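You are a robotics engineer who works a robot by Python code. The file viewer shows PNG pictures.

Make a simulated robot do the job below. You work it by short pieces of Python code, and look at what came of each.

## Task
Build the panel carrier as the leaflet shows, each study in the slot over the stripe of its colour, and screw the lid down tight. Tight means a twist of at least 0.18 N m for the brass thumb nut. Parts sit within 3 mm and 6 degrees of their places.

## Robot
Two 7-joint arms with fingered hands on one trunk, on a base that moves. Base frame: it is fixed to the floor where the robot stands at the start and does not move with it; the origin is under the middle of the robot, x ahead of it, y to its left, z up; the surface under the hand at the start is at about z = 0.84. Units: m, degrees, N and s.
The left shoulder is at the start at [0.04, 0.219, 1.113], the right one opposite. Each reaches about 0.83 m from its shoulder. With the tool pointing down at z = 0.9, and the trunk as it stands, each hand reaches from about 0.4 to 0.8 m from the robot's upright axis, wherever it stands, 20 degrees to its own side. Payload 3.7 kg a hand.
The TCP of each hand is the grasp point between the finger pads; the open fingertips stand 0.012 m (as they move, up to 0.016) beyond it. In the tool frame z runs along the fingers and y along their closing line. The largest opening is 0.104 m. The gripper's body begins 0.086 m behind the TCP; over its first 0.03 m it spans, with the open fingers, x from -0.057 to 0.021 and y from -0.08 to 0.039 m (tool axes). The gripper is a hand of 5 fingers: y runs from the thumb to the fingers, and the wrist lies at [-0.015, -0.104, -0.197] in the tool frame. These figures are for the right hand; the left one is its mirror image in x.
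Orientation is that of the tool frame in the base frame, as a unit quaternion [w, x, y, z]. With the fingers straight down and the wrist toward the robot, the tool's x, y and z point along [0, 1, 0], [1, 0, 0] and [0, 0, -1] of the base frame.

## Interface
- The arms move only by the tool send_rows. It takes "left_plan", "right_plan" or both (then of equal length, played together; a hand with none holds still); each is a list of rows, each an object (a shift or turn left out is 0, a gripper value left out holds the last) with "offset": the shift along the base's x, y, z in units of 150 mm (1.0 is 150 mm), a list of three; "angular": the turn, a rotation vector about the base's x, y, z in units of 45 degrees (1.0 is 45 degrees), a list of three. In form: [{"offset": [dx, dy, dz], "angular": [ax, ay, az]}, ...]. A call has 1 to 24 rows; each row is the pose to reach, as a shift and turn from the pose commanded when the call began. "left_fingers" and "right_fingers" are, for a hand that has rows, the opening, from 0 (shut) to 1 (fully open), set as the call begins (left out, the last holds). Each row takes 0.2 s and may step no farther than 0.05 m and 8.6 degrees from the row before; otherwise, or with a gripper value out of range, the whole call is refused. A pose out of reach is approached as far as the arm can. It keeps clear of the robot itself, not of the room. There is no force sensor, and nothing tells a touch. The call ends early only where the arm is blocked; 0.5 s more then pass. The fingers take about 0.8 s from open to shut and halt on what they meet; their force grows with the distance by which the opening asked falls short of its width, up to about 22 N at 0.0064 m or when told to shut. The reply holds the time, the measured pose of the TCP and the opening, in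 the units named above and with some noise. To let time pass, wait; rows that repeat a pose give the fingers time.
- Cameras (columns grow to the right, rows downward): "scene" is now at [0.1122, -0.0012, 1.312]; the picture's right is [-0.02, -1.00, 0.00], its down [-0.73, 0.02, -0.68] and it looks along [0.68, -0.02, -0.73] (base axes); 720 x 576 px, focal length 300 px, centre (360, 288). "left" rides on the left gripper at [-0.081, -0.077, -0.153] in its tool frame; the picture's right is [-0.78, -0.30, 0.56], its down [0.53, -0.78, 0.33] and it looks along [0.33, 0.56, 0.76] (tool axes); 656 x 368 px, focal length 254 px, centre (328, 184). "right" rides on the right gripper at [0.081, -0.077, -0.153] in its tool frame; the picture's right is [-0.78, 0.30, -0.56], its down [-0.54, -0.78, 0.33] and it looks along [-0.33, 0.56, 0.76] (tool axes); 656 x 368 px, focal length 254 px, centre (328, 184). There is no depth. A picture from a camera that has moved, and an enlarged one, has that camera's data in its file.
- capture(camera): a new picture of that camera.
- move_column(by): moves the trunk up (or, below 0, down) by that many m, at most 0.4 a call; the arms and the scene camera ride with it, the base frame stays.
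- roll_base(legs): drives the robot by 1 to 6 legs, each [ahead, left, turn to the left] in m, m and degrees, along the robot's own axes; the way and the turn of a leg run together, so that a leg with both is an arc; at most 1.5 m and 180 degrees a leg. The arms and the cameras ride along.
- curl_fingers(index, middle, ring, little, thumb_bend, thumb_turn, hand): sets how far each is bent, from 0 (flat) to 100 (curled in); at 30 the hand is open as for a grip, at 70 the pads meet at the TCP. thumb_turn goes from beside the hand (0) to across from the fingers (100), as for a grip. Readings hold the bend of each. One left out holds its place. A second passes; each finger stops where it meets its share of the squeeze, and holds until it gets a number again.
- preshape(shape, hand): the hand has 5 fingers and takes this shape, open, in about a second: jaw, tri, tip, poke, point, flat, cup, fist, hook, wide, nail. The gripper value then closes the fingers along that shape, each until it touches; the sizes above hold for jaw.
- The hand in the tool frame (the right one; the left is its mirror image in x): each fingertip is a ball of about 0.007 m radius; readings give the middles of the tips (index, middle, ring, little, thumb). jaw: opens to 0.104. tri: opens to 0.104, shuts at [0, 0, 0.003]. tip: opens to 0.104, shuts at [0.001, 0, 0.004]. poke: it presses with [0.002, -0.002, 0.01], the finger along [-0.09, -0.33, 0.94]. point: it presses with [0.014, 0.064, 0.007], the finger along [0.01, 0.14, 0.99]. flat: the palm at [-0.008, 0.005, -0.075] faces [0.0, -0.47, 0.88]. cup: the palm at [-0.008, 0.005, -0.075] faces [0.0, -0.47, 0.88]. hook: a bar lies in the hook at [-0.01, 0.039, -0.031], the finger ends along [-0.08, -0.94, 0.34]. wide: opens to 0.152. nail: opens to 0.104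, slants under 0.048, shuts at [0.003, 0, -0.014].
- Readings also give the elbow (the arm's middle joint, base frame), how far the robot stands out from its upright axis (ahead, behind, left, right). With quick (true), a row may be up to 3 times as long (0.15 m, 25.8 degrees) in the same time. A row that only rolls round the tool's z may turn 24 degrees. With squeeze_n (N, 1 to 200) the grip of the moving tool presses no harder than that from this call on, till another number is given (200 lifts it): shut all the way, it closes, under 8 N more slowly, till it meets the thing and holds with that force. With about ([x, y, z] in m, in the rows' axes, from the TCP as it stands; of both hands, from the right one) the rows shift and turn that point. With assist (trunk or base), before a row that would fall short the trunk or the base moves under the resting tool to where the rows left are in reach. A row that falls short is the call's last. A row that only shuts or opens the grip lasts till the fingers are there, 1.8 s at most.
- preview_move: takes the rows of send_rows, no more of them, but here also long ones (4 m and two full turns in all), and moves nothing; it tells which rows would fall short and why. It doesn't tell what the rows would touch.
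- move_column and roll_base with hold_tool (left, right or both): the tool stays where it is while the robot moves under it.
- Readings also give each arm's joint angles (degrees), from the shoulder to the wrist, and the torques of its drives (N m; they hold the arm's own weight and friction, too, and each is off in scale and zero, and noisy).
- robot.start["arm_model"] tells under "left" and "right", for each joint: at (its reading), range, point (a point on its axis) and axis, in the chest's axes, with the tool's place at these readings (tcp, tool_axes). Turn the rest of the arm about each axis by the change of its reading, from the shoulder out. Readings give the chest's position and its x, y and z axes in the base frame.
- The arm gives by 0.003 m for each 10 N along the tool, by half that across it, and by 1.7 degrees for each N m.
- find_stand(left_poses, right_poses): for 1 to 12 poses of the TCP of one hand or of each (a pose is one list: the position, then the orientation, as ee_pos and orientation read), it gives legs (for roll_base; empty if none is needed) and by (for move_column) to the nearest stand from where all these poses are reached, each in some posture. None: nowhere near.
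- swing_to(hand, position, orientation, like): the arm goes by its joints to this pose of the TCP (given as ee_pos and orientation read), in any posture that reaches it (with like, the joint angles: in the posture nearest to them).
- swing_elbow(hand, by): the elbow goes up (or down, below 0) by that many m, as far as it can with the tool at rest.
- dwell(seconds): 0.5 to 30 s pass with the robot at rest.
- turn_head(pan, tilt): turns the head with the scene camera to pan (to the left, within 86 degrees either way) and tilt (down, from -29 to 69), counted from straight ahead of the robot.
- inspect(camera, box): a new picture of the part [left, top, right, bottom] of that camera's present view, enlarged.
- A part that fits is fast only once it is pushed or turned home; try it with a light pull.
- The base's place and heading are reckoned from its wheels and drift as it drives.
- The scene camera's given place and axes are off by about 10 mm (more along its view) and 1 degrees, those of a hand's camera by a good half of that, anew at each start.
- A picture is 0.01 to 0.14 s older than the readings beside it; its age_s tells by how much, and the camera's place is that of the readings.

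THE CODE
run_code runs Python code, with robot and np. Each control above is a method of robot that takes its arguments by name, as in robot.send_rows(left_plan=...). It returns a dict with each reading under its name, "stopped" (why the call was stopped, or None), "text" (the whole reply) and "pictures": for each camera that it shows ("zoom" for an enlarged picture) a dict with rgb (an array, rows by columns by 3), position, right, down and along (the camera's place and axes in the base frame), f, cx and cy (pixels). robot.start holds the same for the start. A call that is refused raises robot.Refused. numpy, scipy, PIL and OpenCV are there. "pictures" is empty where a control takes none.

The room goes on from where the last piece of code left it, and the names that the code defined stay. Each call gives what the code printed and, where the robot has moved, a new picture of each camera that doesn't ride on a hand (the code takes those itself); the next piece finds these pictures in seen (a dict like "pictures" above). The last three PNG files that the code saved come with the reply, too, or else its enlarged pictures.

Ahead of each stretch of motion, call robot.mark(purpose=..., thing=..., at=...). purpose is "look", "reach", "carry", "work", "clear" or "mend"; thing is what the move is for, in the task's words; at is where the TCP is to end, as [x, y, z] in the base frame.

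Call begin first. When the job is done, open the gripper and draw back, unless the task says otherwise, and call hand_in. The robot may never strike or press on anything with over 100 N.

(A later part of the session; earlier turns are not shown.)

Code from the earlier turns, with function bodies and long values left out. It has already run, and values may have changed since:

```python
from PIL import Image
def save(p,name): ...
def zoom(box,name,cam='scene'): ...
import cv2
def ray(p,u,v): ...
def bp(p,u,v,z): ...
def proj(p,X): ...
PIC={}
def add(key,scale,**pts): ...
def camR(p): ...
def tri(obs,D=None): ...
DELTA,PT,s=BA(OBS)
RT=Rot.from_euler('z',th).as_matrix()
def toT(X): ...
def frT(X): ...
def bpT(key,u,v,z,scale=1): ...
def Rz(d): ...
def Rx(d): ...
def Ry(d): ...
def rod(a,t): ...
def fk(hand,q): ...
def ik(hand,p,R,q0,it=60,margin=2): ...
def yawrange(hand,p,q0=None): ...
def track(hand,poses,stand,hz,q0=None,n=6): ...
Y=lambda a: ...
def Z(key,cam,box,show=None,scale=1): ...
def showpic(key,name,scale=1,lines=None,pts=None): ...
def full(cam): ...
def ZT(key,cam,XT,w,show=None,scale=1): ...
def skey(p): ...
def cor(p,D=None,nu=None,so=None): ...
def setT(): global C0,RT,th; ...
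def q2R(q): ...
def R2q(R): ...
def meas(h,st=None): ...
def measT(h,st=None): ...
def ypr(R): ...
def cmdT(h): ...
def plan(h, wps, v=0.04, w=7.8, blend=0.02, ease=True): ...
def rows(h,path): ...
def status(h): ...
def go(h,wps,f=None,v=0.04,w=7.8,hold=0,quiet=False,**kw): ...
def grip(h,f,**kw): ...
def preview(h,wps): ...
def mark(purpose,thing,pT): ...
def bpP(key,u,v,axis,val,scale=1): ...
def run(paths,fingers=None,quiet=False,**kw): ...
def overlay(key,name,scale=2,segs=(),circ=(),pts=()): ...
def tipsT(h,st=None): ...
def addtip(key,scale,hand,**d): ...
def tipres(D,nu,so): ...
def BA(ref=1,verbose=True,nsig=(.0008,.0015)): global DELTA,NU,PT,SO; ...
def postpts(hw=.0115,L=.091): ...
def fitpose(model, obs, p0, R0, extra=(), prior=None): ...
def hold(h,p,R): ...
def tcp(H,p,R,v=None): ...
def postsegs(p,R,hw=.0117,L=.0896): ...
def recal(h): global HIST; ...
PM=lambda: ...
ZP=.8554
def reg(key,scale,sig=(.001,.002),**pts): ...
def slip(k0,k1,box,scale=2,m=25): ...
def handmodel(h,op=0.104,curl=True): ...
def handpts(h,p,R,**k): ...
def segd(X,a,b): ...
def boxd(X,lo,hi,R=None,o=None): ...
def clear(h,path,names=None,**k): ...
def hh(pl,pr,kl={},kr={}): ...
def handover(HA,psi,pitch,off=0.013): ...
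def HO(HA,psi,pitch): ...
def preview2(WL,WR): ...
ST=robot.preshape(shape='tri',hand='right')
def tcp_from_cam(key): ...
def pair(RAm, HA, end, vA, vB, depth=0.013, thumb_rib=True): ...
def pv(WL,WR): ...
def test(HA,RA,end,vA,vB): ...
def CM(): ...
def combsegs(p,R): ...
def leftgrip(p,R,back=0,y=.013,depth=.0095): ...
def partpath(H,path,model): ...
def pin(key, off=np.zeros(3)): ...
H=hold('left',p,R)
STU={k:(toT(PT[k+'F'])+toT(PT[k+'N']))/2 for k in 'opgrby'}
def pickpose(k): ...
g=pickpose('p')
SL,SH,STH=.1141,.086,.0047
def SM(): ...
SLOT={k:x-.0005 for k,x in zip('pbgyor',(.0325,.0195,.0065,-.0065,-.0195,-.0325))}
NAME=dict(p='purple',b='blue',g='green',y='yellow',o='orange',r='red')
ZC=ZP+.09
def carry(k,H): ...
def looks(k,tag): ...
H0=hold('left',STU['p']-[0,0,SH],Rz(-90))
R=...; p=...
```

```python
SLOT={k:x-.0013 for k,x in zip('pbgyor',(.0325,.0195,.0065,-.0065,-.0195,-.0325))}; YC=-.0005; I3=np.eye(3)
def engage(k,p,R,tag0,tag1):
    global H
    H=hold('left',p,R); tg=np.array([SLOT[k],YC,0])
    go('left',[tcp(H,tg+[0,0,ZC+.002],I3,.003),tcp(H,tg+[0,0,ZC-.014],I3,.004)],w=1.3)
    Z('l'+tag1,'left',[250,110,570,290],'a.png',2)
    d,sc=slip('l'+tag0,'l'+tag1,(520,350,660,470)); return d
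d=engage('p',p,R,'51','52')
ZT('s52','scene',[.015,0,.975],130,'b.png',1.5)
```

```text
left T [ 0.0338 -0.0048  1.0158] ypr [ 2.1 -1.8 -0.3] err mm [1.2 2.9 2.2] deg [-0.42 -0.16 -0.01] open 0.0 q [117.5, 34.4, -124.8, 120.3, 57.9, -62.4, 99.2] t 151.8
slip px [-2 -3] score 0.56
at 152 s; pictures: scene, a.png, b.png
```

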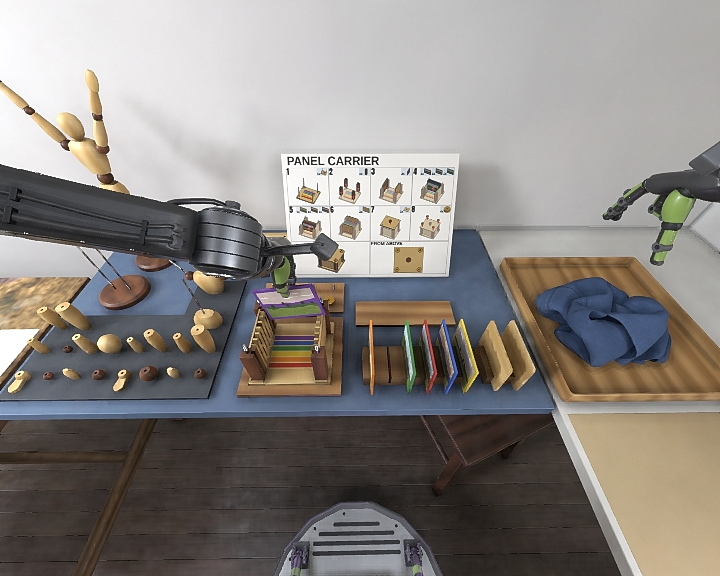

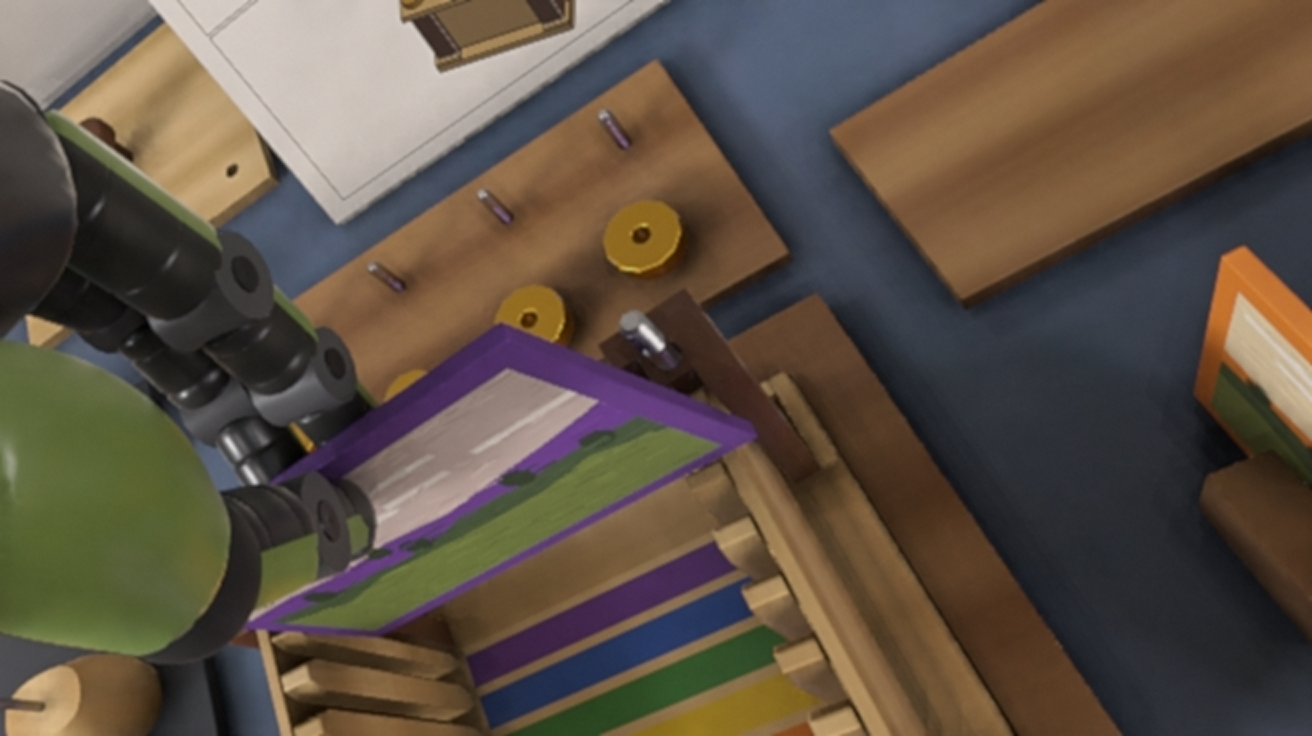

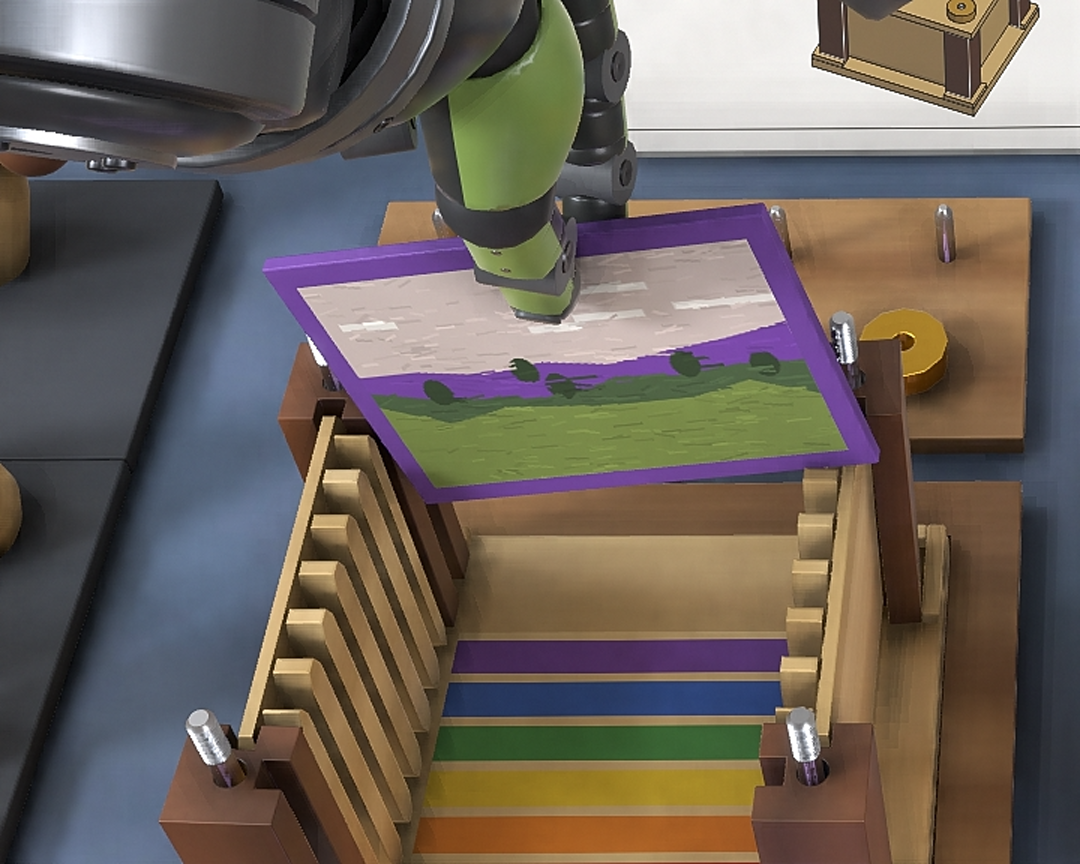

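```python
mark('mend','purple study',cmdT('left')[0]+[0,0,.026])
c,Rc=cmdT('left')
go('left',[(c+[0,0,.012],None,.006),(c+[0,0,.026],Rx(9)@Rc,.008)],w=3); print(ST['left_fingertips'])
looks('p','53')
```

```text
left T [ 0.0314 -0.0084  1.039 ] ypr [ 1.7 -1.9  9.1] err mm [-1.1 -0.7 -0.6] deg [-0.09  0.05 -0.15] open 0.0 q [122.0, 27.8, -124.6, 118.5, 65.1, -69.3, 94.9] t 153.3
[[-0.0086, 0.0046, 0.0035], [0.0096, 0.0059, 0.0035], [0.0245, -0.0051, -0.0659], [0.0368, -0.0049, -0.0713], [-0.0005, -0.0082, 0.0029]]
at 153 s; pictures: scene, a.png, b.png
```

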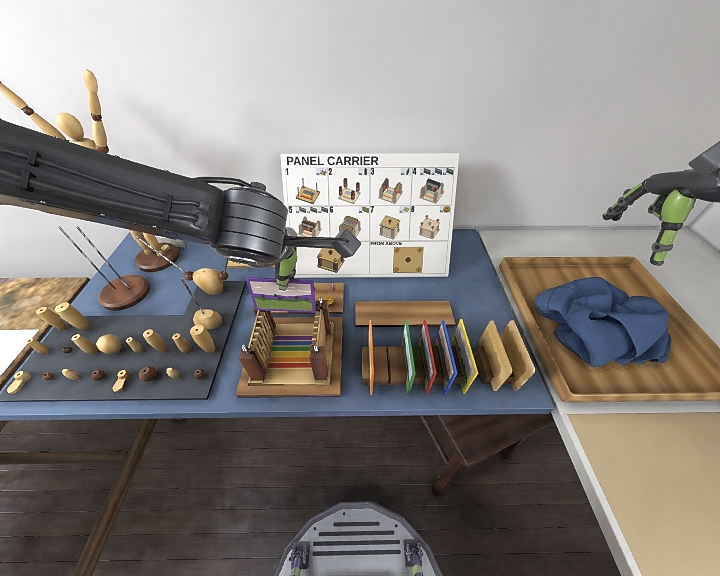

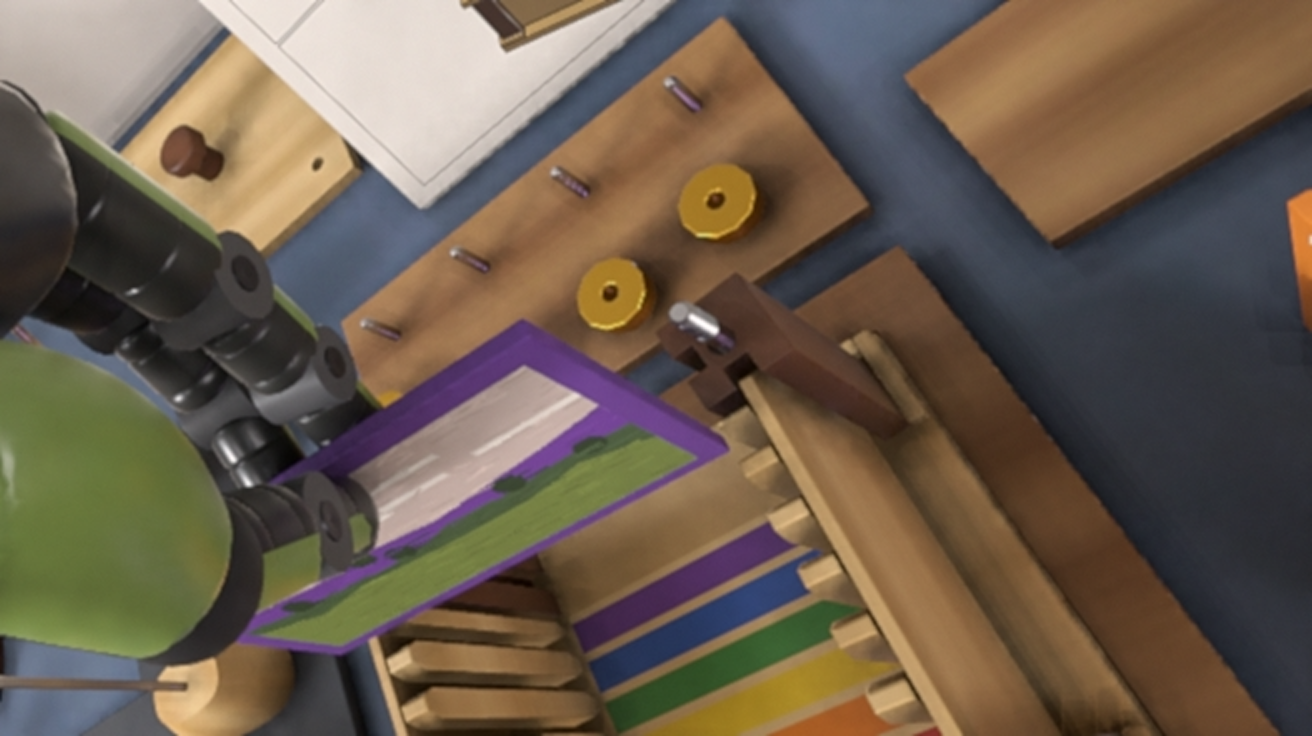

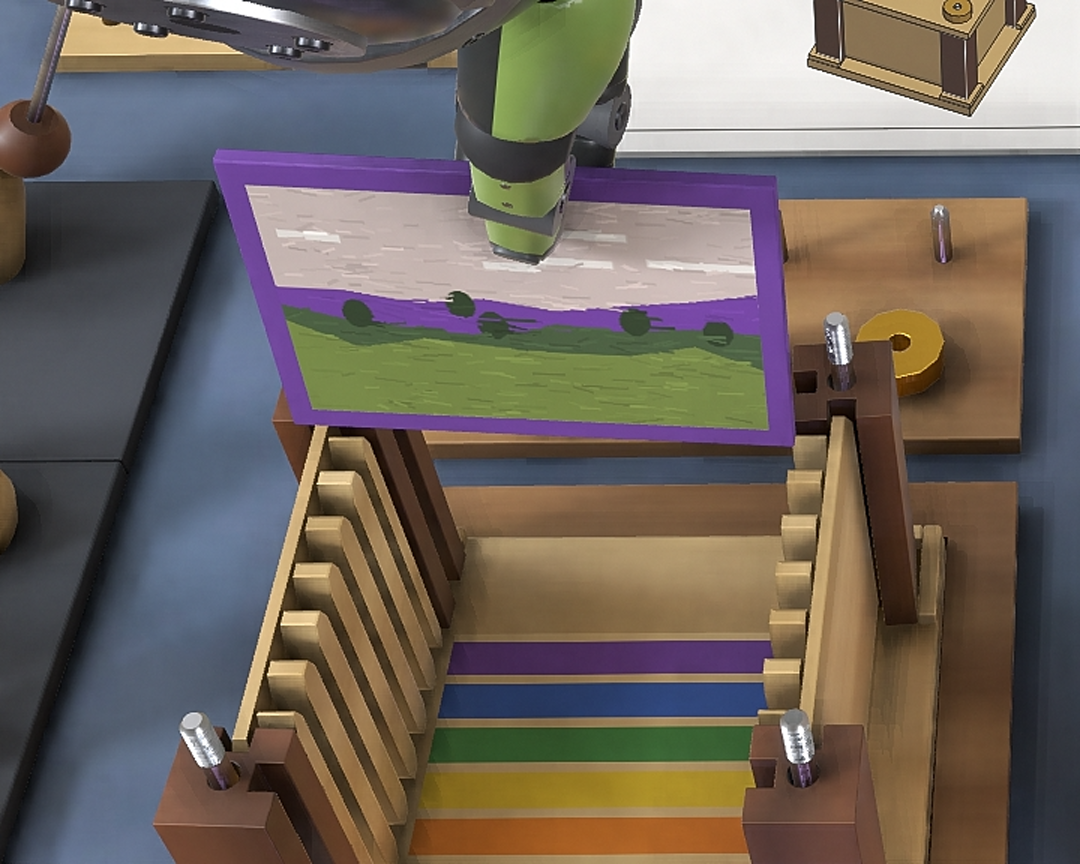

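```python
def SM2(L,Hh):
    d={}
    for n,(y,z) in dict(TL=(1,1),TR=(-1,1),BL=(1,0),BR=(-1,0)).items():
        d[n]=np.array([-STH/2,y*L/2,z*Hh]); d[n+'b']=np.array([STH/2,y*L/2,z*Hh])
    return d
reg('s53',1.5,tFL=(193,719),tFR=(794,716),tBR=(836,319),pFL=(453,644))
reg('l53',2,tBR=(679,313),pFL=(575,625),n4=(715,200),n3=(610,293))
ob={'s53':(1.5,dict(TLb=(216,150),TL=(214,163),TRb=(776,177),TR=(777,191),BL=(297,423),BR=(793,445))),'l53':(2,dict(TRb=(522,319),BR=(728,450),BL=(339,654)))}
p,R=fitpose(SM2,ob,np.array([SLOT['p'],0,ZC+.005]),np.eye(3),extra=(SL,SH))
p,R=fitpose(SM,ob,np.array([SLOT['p'],0,ZC+.005]),np.eye(3))
print([p+R@SM()[n] for n in('BL','BR')])
def crop(key,XT,w,h,s,name=None):
    z=PIC[key]; u,v=proj(cor(z),frT(XT)); u=int(np.clip(u,w//2,z['rgb'].shape[1]-w//2)); v=int(np.clip(v,h//2,z['rgb'].shape[0]-h//2))
    im=cv2.resize(z['rgb'][v-h//2:v+h//2,u-w//2:u+w//2].astype('uint8'),None,fx=s,fy=s,interpolation=cv2.INTER_CUBIC)
    if name: Image.fromarray(im).save(name)
    return im
ZT('l53z','left',[.027,-.055,.946],110,'a.png',2)
```

```text
reg s53 [-0.   1.4 -0.1  1.1 -0.4 -2.8] res [ 0.1  0.6  0.2  0.2 -0.9 -0.2  0.2 -1.2]
reg l53 [ 0.5  0.6 -0.6  1.4  3.5  0.1] res [-0.3  1.2 -0.1  0.1  0.4 -0.5  0.2 -0.6]
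fit p [0.0309 0.0041 0.9561] rot xyz deg vs nominal [ 3.42 -0.16 -0.97] extra [114.93  86.41] sd mm [0.39 0.27 0.62] deg [0.24 0.59 0.22]
 res [ 2.1 -1.3 -0.6  0.9  0.6 -1.2 -1.8  0.4 -1.7 -0.2  0.1 -0.2  0.4  0.3  0.2 -0.2  2.4  0.1]
fit p [0.0302 0.0037 0.9572] rot xyz deg vs nominal [ 3.46 -0.21 -0.84] extra [] sd mm [0.38 0.24 0.59] deg [0.13 0.24 0.18]
 res [ 3.6 -0.9  1.   1.4  0.3 -1.3 -2.   0.3 -0.6 -0.4 -0.3 -0.9  0.   1.1 -0.2  0.4  2.6  0.8]
[array([0.0287, 0.0606, 0.9606]), array([ 0.027 , -0.0532,  0.9537])]
at 153 s; pictures: a.png
```

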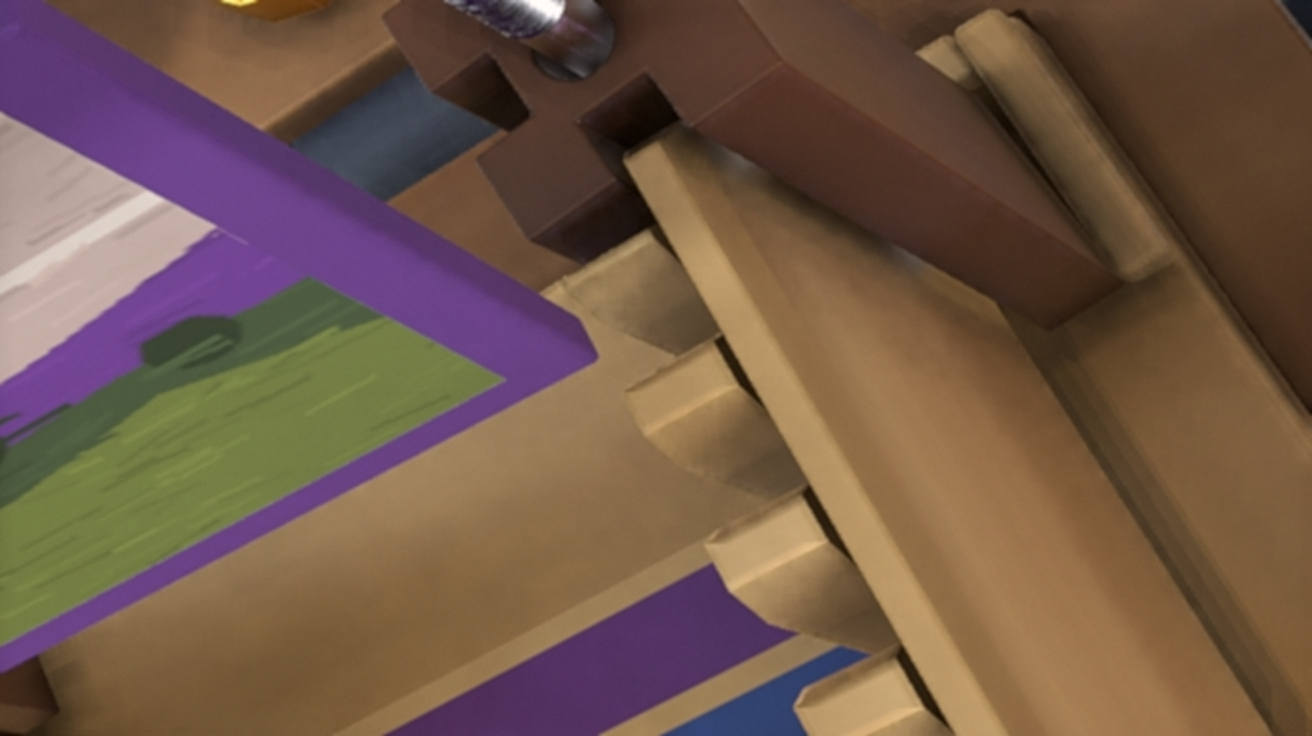

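```python
SL,SH=.1149,.0864
p,R=fitpose(SM,ob,np.array([SLOT['p'],0,ZC+.005]),np.eye(3))
YC=-.0002
H=hold('left',p,R); tg=np.array([SLOT['p'],YC,0])
go('left',[tcp(H,tg+[0,0,ZC+.002],I3,.004)],w=1.5)
def corners(k,tag):
    ZT('lz'+tag,'left',[SLOT[k],-.03,.955],170,'a.png',2)
    ZT('s'+tag,'scene',[SLOT[k]*.5,0,.975],120,'b.png',1.5)
corners('p','54')
```

```text
fit p [0.0308 0.0041 0.9561] rot xyz deg vs nominal [ 3.42 -0.16 -0.97] extra [] sd mm [0.31 0.23 0.47] deg [0.14 0.19 0.16]
 res [ 2.1 -1.3 -0.5  1.   0.5 -1.2 -1.8  0.4 -1.6 -0.2  0.1 -0.2  0.4  0.4  0.2 -0.2  2.5  0.1]
left T [ 0.033  -0.0073  1.0303] ypr [ 2.9 -1.5  5.6] err mm [-0.4 -0.4 -1.1] deg [-0.16  0.13 -0.03] open 0.0 q [120.4, 30.1, -124.5, 118.6, 63.5, -67.3, 96.7] t 154.6
at 155 s; pictures: scene, a.png, b.png
```

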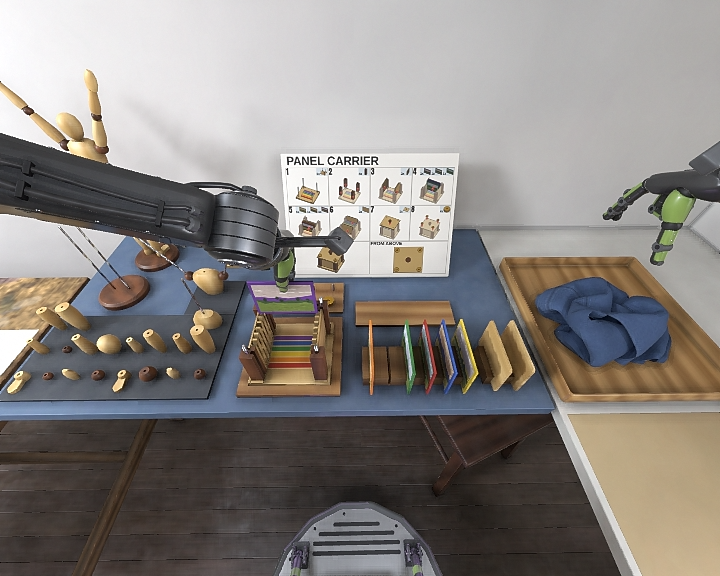

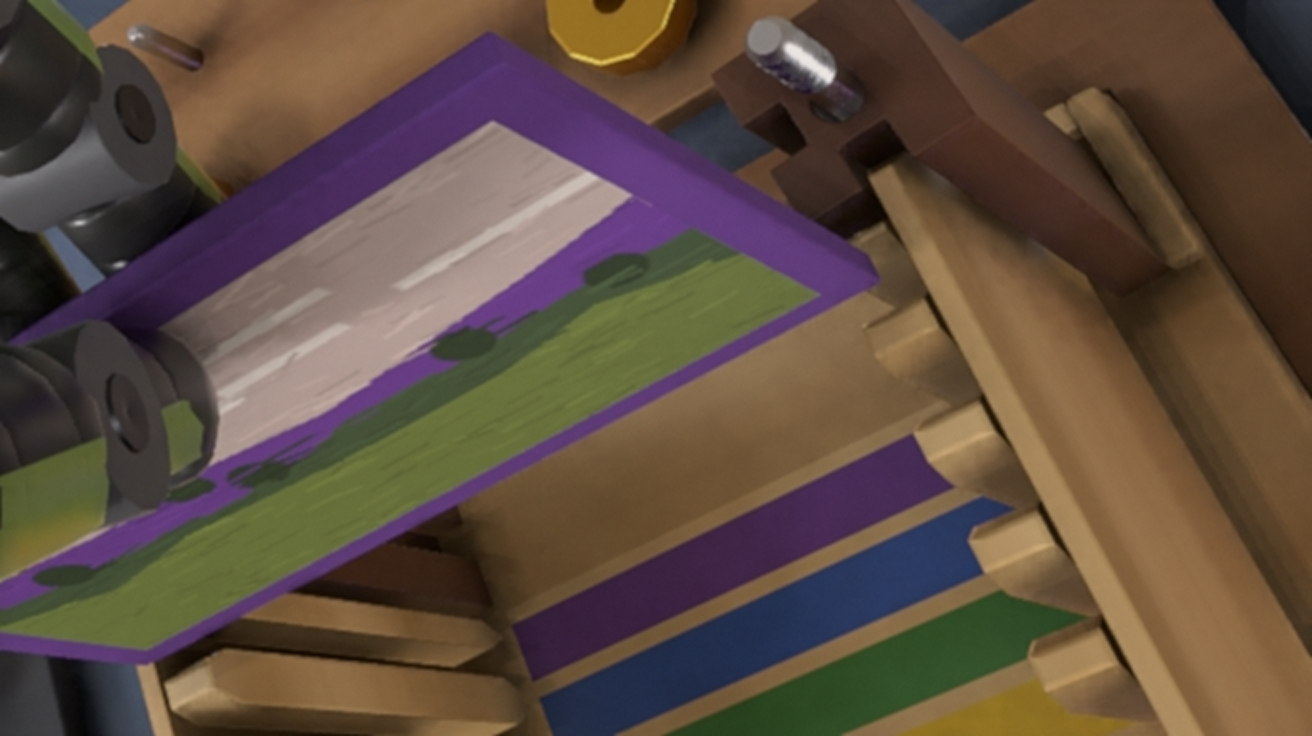

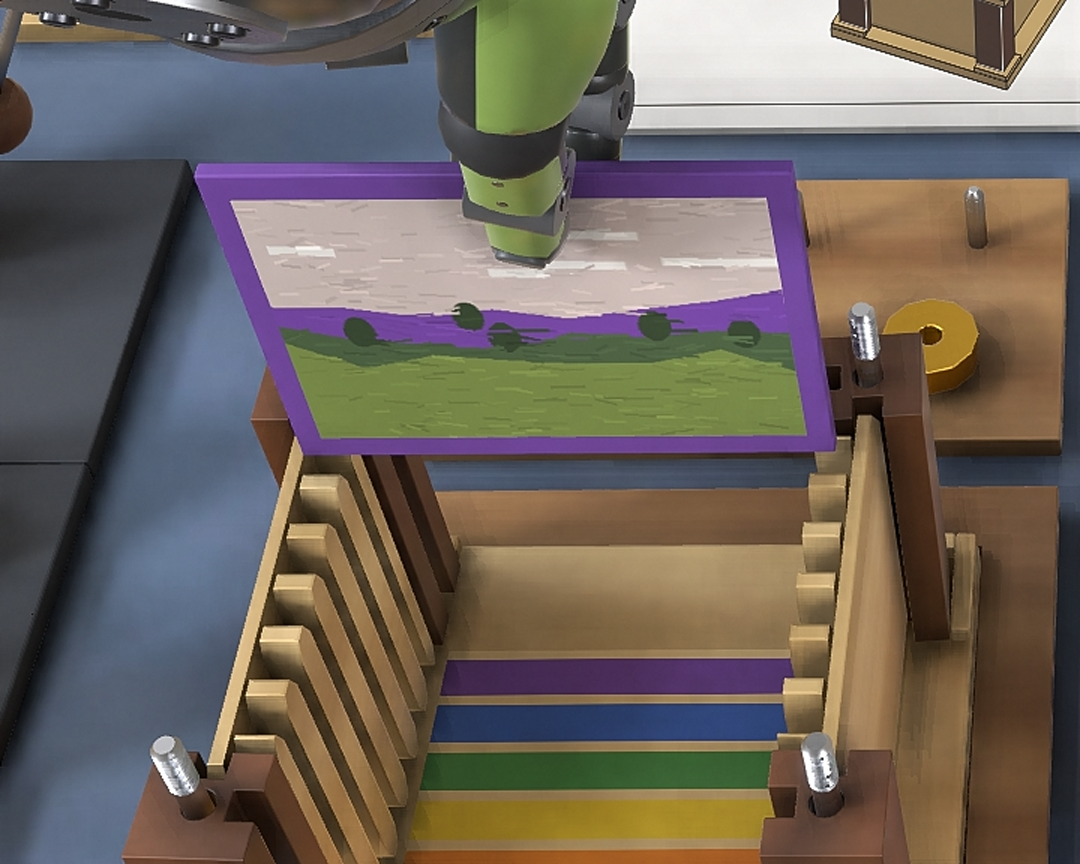

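```python
for i,x in zip(range(2,7),(.026,.013,0,-.013,-.026)):
    PT['R%d'%i]=frT([x-.0013,-.0507,ZC]); PT['L%d'%i]=frT([x-.0013,.0505,ZC])
reg('s54',1.5,sig=(.002,.003),R2=(809,479),R3=(803,528),R4=(797,579),R5=(790,631),R6=(783,685),L2=(338,481),L3=(326,529),L4=(313,580),L5=(301,632),L6=(288,686))
reg('lz54',2,sig=(.002,.003),R2=(868,336),R3=(920,436),R4=(977,537),R5=(1035,655),tBR=(765,37))
p,R=fitpose(SM,{'s54':(1.5,dict(TLb=(197,164),TL=(194,179),TRb=(793,160),TR=(795,175),BL=(304,454),BR=(834,451))),'lz54':(2,dict(TRb=(490,32),BR=(880,281),BRb=(866,254),BL=(150,663)))},np.array([SLOT['p'],0,ZC+.002]),np.eye(3))
print([p+R@SM()[n] for n in('BL','BR')],SLOT['p']-STH/2)
print(toT(tri([('s54',834/1.5,451/1.5),('lz54',440,140.5)])),toT(tri([('s54',304/1.5,454/1.5),('lz54',75,331.5)])))
for uv in[(851,500),(862,500),(836,640),(848,640),(297,500),(284,500),(258,640),(246,640)]: print(bpT('s54',*uv,ZC,1.5),end=' ')
```

```text
reg s54 [-0.6 -0.2  0.3 -0.3 -0.9 -6. ] res [-0.6  0.1 -0.4  0.1 -0.3 -0.2  0.4 -0.2  0.9 -0.3  0.9 -0.4  0.4  0.3  0.3  0.1 -0.7  0.2 -1.4  0.1]
reg lz54 [-1.7  0.7 -6.   0.5 -0.9  5.4] res [-0.6 -0.3 -0.2 -0.4 -0.5  2.3  0.6  0.1  2.2 -0.1]
fit p [0.0304 0.0009 0.9504] rot xyz deg vs nominal [-0.09  0.64  0.01] extra [] sd mm [0.22 0.2  0.42] deg [0.13 0.18 0.13]
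 res [ 0.5 -2.9 -1.5 -1.2 -0.2 -1.2 -3.1  0.5 -2.   0.4  0.2  1.1  1.8  0.6  1.2 -0.7 -1.1 -4.5  5.1  0.5]
[array([0.028 , 0.0583, 0.9503]), array([ 0.028 , -0.0566,  0.9505])] 0.02885
[ 0.0276 -0.0566  0.9517] [0.0276 0.0577 0.9521]
[ 0.0191 -0.0604  0.9454] [ 0.0191 -0.0628  0.9454] [-0.0166 -0.0603  0.9454] [-0.0166 -0.0628  0.9454] [0.0195 0.0585 0.9454] [0.0195 0.0613 0.9454] [-0.0161  0.0587  0.9454] [-0.0161  0.0612  0.9454]
at 155 s; pictures: none, as the robot has not moved
```

```python
pin('lz54')
zb=cmdT('left')[0][2]-.0834
print('zb',zb)
for n,uv in dict(R1f=(849,240),R1n=(852,247),R2f=(863,327),R2n=(874,347),R3f=(914,428),R3n=(926,448),R4f=(971,528),R4n=(984,552),R5f=(1029,644),R5n=(1042,668),pl1=(869,177),pl2=(985,395),pl3=(1100,615),Lpl=(160,690),Lplo=(140,680)).items(): print(n,bpT('lz54',*uv,ZC,2))
for n,uv in dict(BR=(880,281),BRb=(866,254),BL=(150,663)).items(): print(n,bpT('lz54',*uv,zb,2))
for n,uv in dict(TRb=(490,32),TR=(505,57)).items(): print(n,bpT('lz54',*uv,zb+SH,2))
for n,uv in dict(BL=(304,454),BR=(834,451)).items(): print('scene',n,bpT('s54',*uv,zb,1.5))
ZT('lzz','left',[.027,-.055,.946],110,'a.png',2)
```

```text
pin [ 1.4  1.6 -1.1  4.5 -4.1  2.8]
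zb 0.9479825579795852
R1f [ 0.0365 -0.0551  0.9454]
R1n [ 0.0356 -0.055   0.9454]
R2f [ 0.0266 -0.0518  0.9454]
R2n [ 0.0239 -0.0518  0.9454]
R3f [ 0.0138 -0.0515  0.9454]
R3n [ 0.0112 -0.0517  0.9454]
R4f [ 0.0015 -0.0519  0.9454]
R4n [-0.0013 -0.052   0.9454]
R5f [-0.0114 -0.0516  0.9454]
R5n [-0.014  -0.0517  0.9454]
pl1 [ 0.0421 -0.0607  0.9454]
pl2 [ 0.0136 -0.0602  0.9454]
pl3 [-0.0115 -0.0595  0.9454]
Lpl [0.0271 0.0596 0.9454]
Lplo [0.0297 0.0625 0.9454]
BR [ 0.0295 -0.0566  0.948 ]
BRb [ 0.0331 -0.0566  0.948 ]
BL [0.0303 0.0582 0.948 ]
TRb [ 0.0343 -0.0569  1.0344]
TR [ 0.0315 -0.0572  1.0344]
scene BL [0.0299 0.0586 0.948 ]
scene BR [ 0.0304 -0.0561  0.948 ]
at 155 s; pictures: a.png
```

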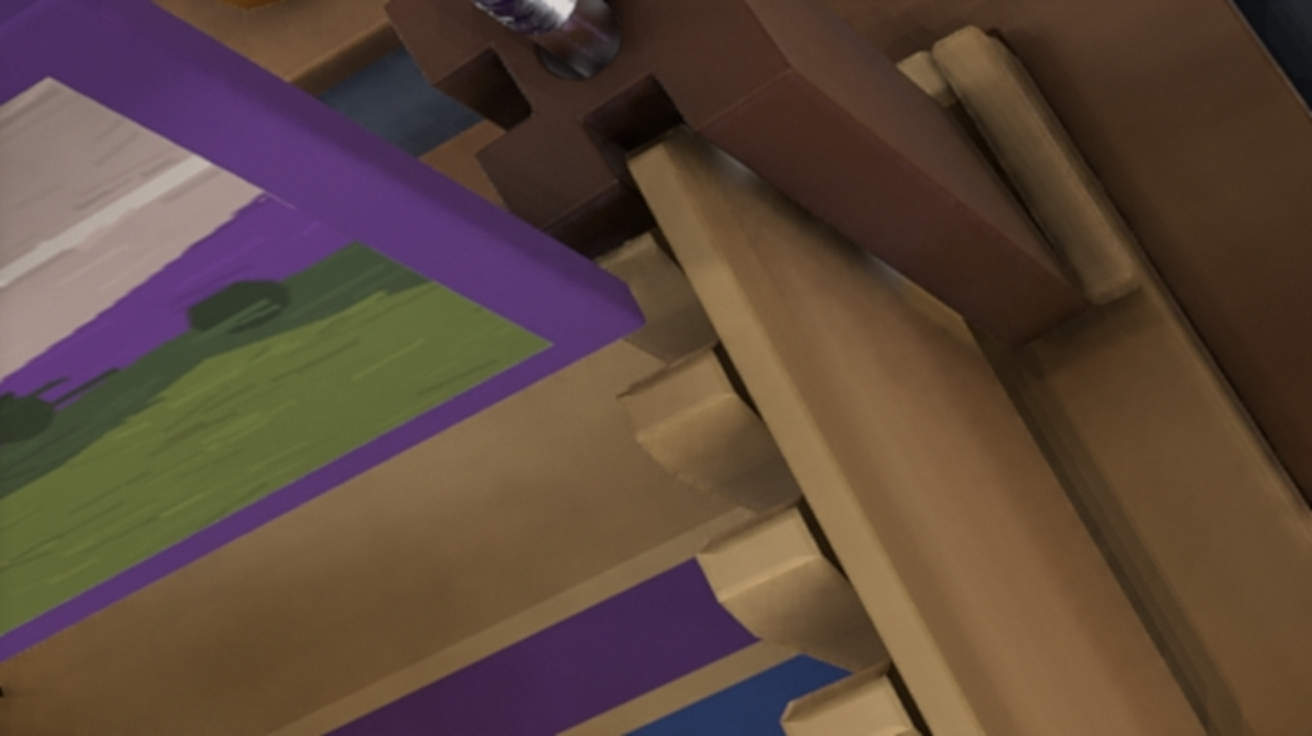

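```python
import inspect as _i
print(status())
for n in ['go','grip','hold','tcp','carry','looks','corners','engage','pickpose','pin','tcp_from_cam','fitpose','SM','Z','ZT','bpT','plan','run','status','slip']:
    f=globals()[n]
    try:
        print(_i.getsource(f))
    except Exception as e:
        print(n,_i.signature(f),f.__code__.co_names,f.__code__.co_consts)
print(H,H0,SLOT,STU,YC,ZC,ZP)
```

```text
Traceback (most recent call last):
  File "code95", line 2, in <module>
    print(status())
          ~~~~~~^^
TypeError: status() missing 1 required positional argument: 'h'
at 155 s; pictures: none, as the robot has not moved
```

```python
import inspect as _i, dis
print(status('left'))
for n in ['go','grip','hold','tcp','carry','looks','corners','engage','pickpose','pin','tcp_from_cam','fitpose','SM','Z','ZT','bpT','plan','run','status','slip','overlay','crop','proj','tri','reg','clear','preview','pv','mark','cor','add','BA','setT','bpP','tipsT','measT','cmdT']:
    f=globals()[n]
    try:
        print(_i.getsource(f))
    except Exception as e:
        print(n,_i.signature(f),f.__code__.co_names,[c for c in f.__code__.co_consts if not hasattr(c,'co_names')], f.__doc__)
print(H,H0,SLOT,STU,YC,ZC,ZP)
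```

```text
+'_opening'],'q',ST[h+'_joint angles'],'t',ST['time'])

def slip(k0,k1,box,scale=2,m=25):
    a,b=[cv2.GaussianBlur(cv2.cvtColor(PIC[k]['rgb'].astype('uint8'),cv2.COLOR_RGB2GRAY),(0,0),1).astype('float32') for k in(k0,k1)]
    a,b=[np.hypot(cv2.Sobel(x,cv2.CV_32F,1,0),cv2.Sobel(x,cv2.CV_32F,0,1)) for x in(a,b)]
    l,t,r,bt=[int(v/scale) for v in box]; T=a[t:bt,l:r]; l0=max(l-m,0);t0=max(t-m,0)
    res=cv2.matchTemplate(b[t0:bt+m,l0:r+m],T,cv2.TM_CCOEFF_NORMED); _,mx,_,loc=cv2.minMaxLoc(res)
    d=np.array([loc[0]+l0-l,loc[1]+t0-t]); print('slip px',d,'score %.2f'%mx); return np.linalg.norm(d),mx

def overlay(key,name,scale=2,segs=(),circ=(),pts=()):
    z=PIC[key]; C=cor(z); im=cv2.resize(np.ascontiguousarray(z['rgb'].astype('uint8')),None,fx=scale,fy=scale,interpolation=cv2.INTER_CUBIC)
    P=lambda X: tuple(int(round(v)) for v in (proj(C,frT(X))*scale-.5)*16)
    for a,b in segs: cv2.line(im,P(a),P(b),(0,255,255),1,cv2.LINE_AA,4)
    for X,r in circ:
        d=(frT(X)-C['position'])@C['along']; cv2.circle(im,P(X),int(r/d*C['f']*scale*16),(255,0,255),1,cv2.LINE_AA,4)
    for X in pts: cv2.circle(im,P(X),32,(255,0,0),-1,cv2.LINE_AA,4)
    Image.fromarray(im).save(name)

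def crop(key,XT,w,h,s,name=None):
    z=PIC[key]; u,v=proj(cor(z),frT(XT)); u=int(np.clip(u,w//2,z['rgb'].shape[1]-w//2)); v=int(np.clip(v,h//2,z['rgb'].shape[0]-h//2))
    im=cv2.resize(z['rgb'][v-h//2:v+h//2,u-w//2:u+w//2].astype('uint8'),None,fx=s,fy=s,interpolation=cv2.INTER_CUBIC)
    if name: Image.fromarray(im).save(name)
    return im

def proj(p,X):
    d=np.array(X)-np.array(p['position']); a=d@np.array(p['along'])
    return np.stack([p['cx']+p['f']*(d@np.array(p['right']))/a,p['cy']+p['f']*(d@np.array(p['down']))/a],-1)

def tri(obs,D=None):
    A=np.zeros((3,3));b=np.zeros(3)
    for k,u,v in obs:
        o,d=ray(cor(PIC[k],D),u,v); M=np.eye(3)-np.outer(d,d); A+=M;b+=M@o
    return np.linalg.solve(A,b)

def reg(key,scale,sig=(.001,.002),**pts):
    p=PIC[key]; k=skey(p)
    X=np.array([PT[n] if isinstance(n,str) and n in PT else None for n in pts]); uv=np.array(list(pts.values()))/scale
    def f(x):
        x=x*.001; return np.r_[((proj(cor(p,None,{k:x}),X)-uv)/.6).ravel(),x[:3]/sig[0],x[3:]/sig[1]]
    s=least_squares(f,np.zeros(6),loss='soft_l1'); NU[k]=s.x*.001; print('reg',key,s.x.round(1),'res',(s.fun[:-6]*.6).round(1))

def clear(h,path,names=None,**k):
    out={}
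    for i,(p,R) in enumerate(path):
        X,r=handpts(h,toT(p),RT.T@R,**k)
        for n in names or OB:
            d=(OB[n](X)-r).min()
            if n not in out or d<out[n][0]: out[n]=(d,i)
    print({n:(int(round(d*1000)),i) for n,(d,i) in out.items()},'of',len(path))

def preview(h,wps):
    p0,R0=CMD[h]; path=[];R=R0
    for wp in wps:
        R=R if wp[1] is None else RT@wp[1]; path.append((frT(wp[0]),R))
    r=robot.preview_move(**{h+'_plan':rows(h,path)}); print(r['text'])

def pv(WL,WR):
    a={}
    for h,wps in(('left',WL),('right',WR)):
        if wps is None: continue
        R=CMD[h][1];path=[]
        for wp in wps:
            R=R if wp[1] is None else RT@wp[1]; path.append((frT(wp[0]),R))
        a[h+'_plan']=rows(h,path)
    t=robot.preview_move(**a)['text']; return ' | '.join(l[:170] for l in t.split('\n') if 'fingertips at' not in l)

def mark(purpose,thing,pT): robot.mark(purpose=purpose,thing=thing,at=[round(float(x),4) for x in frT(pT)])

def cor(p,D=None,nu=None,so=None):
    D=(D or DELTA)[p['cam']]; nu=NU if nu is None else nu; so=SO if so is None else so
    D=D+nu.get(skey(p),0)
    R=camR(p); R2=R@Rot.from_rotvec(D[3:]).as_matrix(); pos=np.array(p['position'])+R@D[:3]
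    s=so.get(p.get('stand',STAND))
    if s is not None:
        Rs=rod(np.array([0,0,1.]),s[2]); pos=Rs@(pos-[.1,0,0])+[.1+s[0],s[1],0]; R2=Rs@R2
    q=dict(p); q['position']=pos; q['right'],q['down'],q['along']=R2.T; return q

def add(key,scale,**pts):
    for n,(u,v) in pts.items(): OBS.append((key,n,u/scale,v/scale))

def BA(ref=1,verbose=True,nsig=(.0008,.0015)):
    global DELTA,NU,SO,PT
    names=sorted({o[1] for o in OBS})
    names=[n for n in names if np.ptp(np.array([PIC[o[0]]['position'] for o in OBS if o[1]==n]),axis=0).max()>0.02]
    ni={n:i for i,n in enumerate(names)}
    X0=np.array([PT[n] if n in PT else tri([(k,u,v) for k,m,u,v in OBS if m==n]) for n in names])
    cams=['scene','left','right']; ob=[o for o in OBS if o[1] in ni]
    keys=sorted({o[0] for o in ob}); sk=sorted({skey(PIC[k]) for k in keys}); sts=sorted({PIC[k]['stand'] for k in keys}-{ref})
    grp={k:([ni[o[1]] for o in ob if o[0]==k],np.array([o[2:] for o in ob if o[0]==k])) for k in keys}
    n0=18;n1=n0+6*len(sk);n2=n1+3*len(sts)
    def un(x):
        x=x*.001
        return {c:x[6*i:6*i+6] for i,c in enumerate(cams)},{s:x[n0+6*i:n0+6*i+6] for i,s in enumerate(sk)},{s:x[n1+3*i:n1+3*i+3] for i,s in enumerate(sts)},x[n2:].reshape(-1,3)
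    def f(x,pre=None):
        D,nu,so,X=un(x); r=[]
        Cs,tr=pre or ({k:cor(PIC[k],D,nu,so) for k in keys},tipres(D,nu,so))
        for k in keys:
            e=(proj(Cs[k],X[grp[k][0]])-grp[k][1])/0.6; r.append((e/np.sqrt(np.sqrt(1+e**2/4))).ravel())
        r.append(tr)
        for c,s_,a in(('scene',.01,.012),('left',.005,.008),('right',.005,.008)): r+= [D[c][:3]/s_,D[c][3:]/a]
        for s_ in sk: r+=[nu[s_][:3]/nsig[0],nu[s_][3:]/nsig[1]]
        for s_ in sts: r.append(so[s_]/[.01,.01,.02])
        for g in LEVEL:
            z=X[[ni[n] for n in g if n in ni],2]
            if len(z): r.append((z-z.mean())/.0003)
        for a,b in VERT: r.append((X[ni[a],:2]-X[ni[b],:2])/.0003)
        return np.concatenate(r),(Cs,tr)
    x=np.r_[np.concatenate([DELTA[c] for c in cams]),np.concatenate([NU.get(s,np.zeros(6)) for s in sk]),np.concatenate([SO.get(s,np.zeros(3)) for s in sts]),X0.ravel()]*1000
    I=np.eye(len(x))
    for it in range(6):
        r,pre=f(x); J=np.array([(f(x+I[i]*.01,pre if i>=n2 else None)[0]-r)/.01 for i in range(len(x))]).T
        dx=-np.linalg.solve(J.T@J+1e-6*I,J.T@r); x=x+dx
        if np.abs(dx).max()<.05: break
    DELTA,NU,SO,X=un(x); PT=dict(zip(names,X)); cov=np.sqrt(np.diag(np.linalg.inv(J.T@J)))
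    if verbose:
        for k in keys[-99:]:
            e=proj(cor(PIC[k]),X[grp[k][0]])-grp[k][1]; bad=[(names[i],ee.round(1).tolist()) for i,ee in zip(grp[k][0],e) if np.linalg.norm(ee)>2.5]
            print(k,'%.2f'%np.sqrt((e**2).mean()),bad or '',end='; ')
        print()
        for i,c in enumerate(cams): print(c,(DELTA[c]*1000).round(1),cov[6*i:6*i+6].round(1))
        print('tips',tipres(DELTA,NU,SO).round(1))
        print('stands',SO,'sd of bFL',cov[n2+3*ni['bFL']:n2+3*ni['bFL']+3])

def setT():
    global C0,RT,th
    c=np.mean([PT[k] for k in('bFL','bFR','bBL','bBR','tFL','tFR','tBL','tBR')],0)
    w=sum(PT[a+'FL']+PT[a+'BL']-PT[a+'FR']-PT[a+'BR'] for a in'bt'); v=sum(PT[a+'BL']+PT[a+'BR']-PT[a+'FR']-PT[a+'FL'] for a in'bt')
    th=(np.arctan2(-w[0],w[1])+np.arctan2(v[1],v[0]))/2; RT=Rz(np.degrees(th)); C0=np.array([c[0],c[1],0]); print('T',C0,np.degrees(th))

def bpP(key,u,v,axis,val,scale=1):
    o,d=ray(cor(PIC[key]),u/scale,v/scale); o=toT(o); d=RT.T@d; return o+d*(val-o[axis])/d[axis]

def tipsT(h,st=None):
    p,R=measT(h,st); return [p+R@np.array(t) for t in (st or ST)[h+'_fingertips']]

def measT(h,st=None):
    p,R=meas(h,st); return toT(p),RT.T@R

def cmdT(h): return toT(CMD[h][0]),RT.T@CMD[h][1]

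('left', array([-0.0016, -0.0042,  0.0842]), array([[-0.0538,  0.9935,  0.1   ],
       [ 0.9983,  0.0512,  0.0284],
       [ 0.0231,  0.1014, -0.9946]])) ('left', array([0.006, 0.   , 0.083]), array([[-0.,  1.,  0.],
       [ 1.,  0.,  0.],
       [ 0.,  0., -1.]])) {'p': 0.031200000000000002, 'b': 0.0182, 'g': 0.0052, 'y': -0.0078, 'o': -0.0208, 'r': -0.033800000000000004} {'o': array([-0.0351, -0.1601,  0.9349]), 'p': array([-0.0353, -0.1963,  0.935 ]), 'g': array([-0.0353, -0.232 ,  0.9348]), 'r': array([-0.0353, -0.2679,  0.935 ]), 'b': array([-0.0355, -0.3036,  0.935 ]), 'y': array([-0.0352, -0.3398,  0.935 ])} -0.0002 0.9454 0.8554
at 155 s; pictures: none, as the robot has not moved
```

```python
status('left')
Z('lp10','left',[250,110,570,290],None,2)
tg=np.array([SLOT['p'],YC-.0014,0])
go('left',[tcp(H,tg+[-.0002,0,ZC+.0015],I3,.002),tcp(H,tg+[-.0002,0,ZC-.004],I3,.003)],w=1.3)
Z('lp11','left',[250,110,570,290],'a.png',2)
slip('lp10','lp11',(520,350,660,470))
ZT('sp11','scene',[SLOT['p']*.5,0,.975],130,'b.png',1.5)
```

```text
left T [ 0.033  -0.0073  1.0303] ypr [ 2.9 -1.5  5.6] err mm [-0.4 -0.4 -1.1] deg [-0.16  0.13 -0.03] open 0.0 q [120.4, 30.1, -124.5, 118.6, 63.5, -67.3, 96.7] t 154.6
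left T [ 0.0339 -0.0089  1.0241] ypr [ 3.1 -1.5  5.6] err mm [ 0.7 -0.6 -1.3] deg [-0.16  0.12  0.13] open 0.0 q [119.5, 29.7, -124.7, 118.6, 62.5, -67.3, 97.6] t 155.8
slip px [0 0] score 0.95
at 156 s; pictures: scene, a.png, b.png
```

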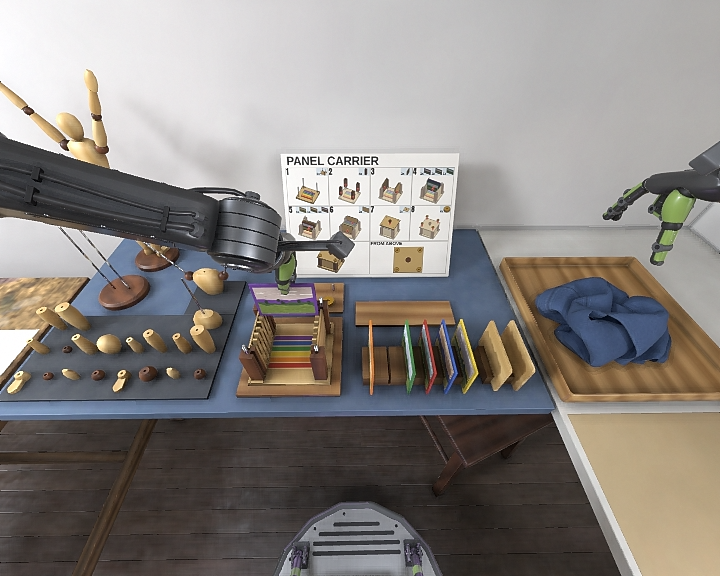

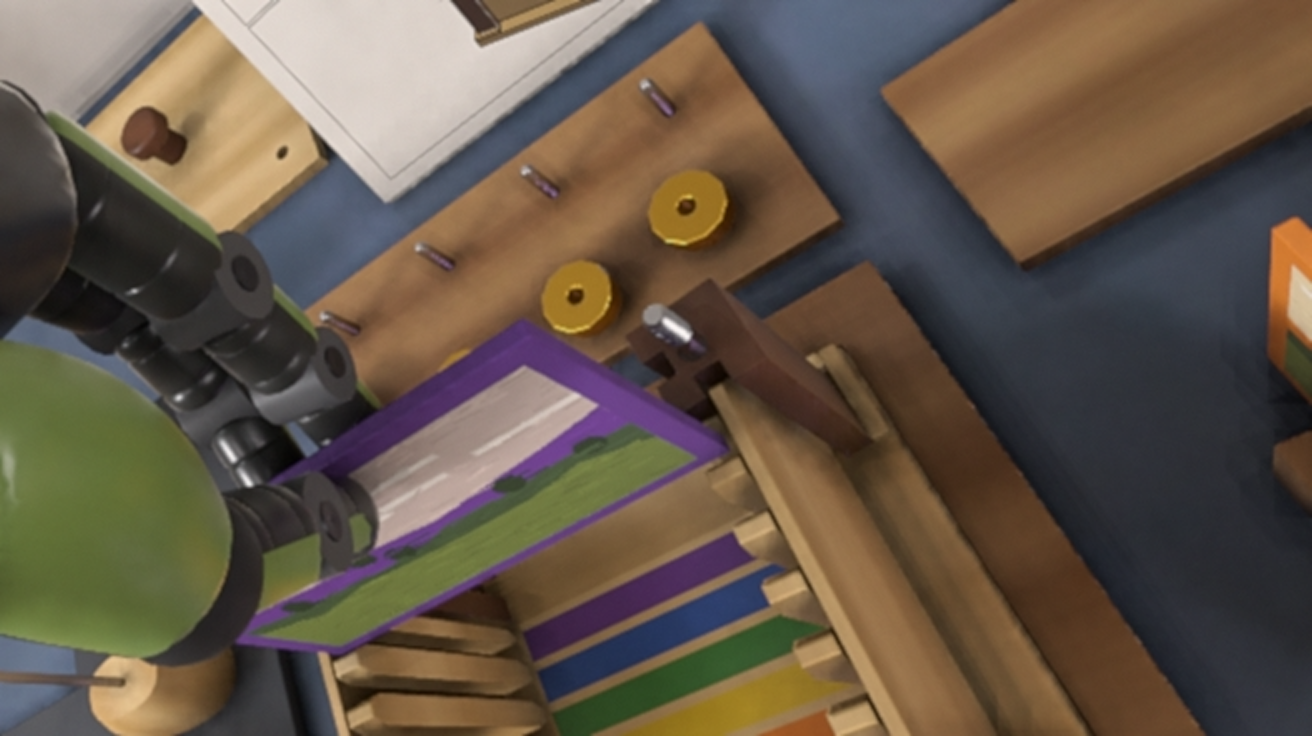

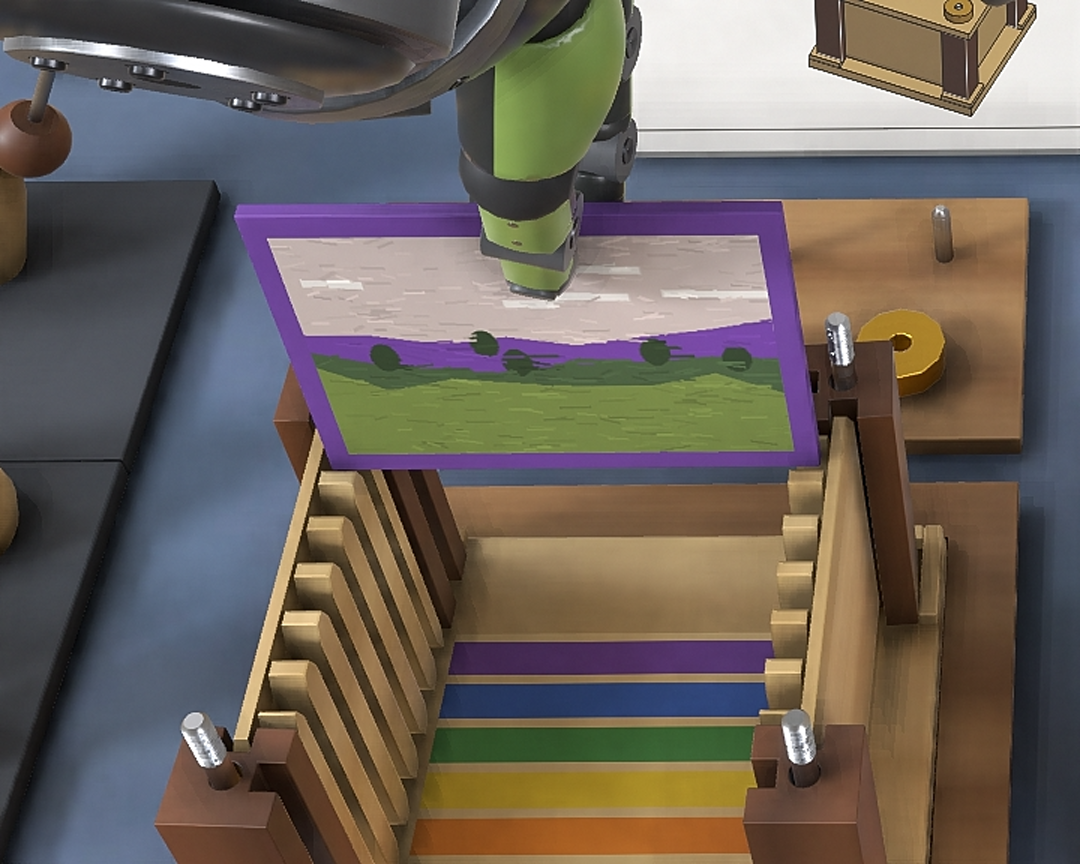

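```python
go('left',[tcp(H,tg+[-.0002,0,ZC-.014],I3,.004)],w=1.3)
Z('lp12','left',[250,110,570,290],'a.png',2)
slip('lp10','lp12',(520,350,660,470))
ZT('sp12','scene',[SLOT['p']*.5,0,.955],130,'b.png',1.5)
```

```text
left T [ 0.0338 -0.0078  1.0158] ypr [ 2.9 -1.5  5.6] err mm [0.7 0.6 0.4] deg [-0.16  0.13 -0.03] open 0.0 q [118.1, 29.4, -125.1, 118.5, 60.8, -67.2, 98.6] t 156.9
slip px [1 0] score 0.91
at 157 s; pictures: scene, a.png, b.png
```

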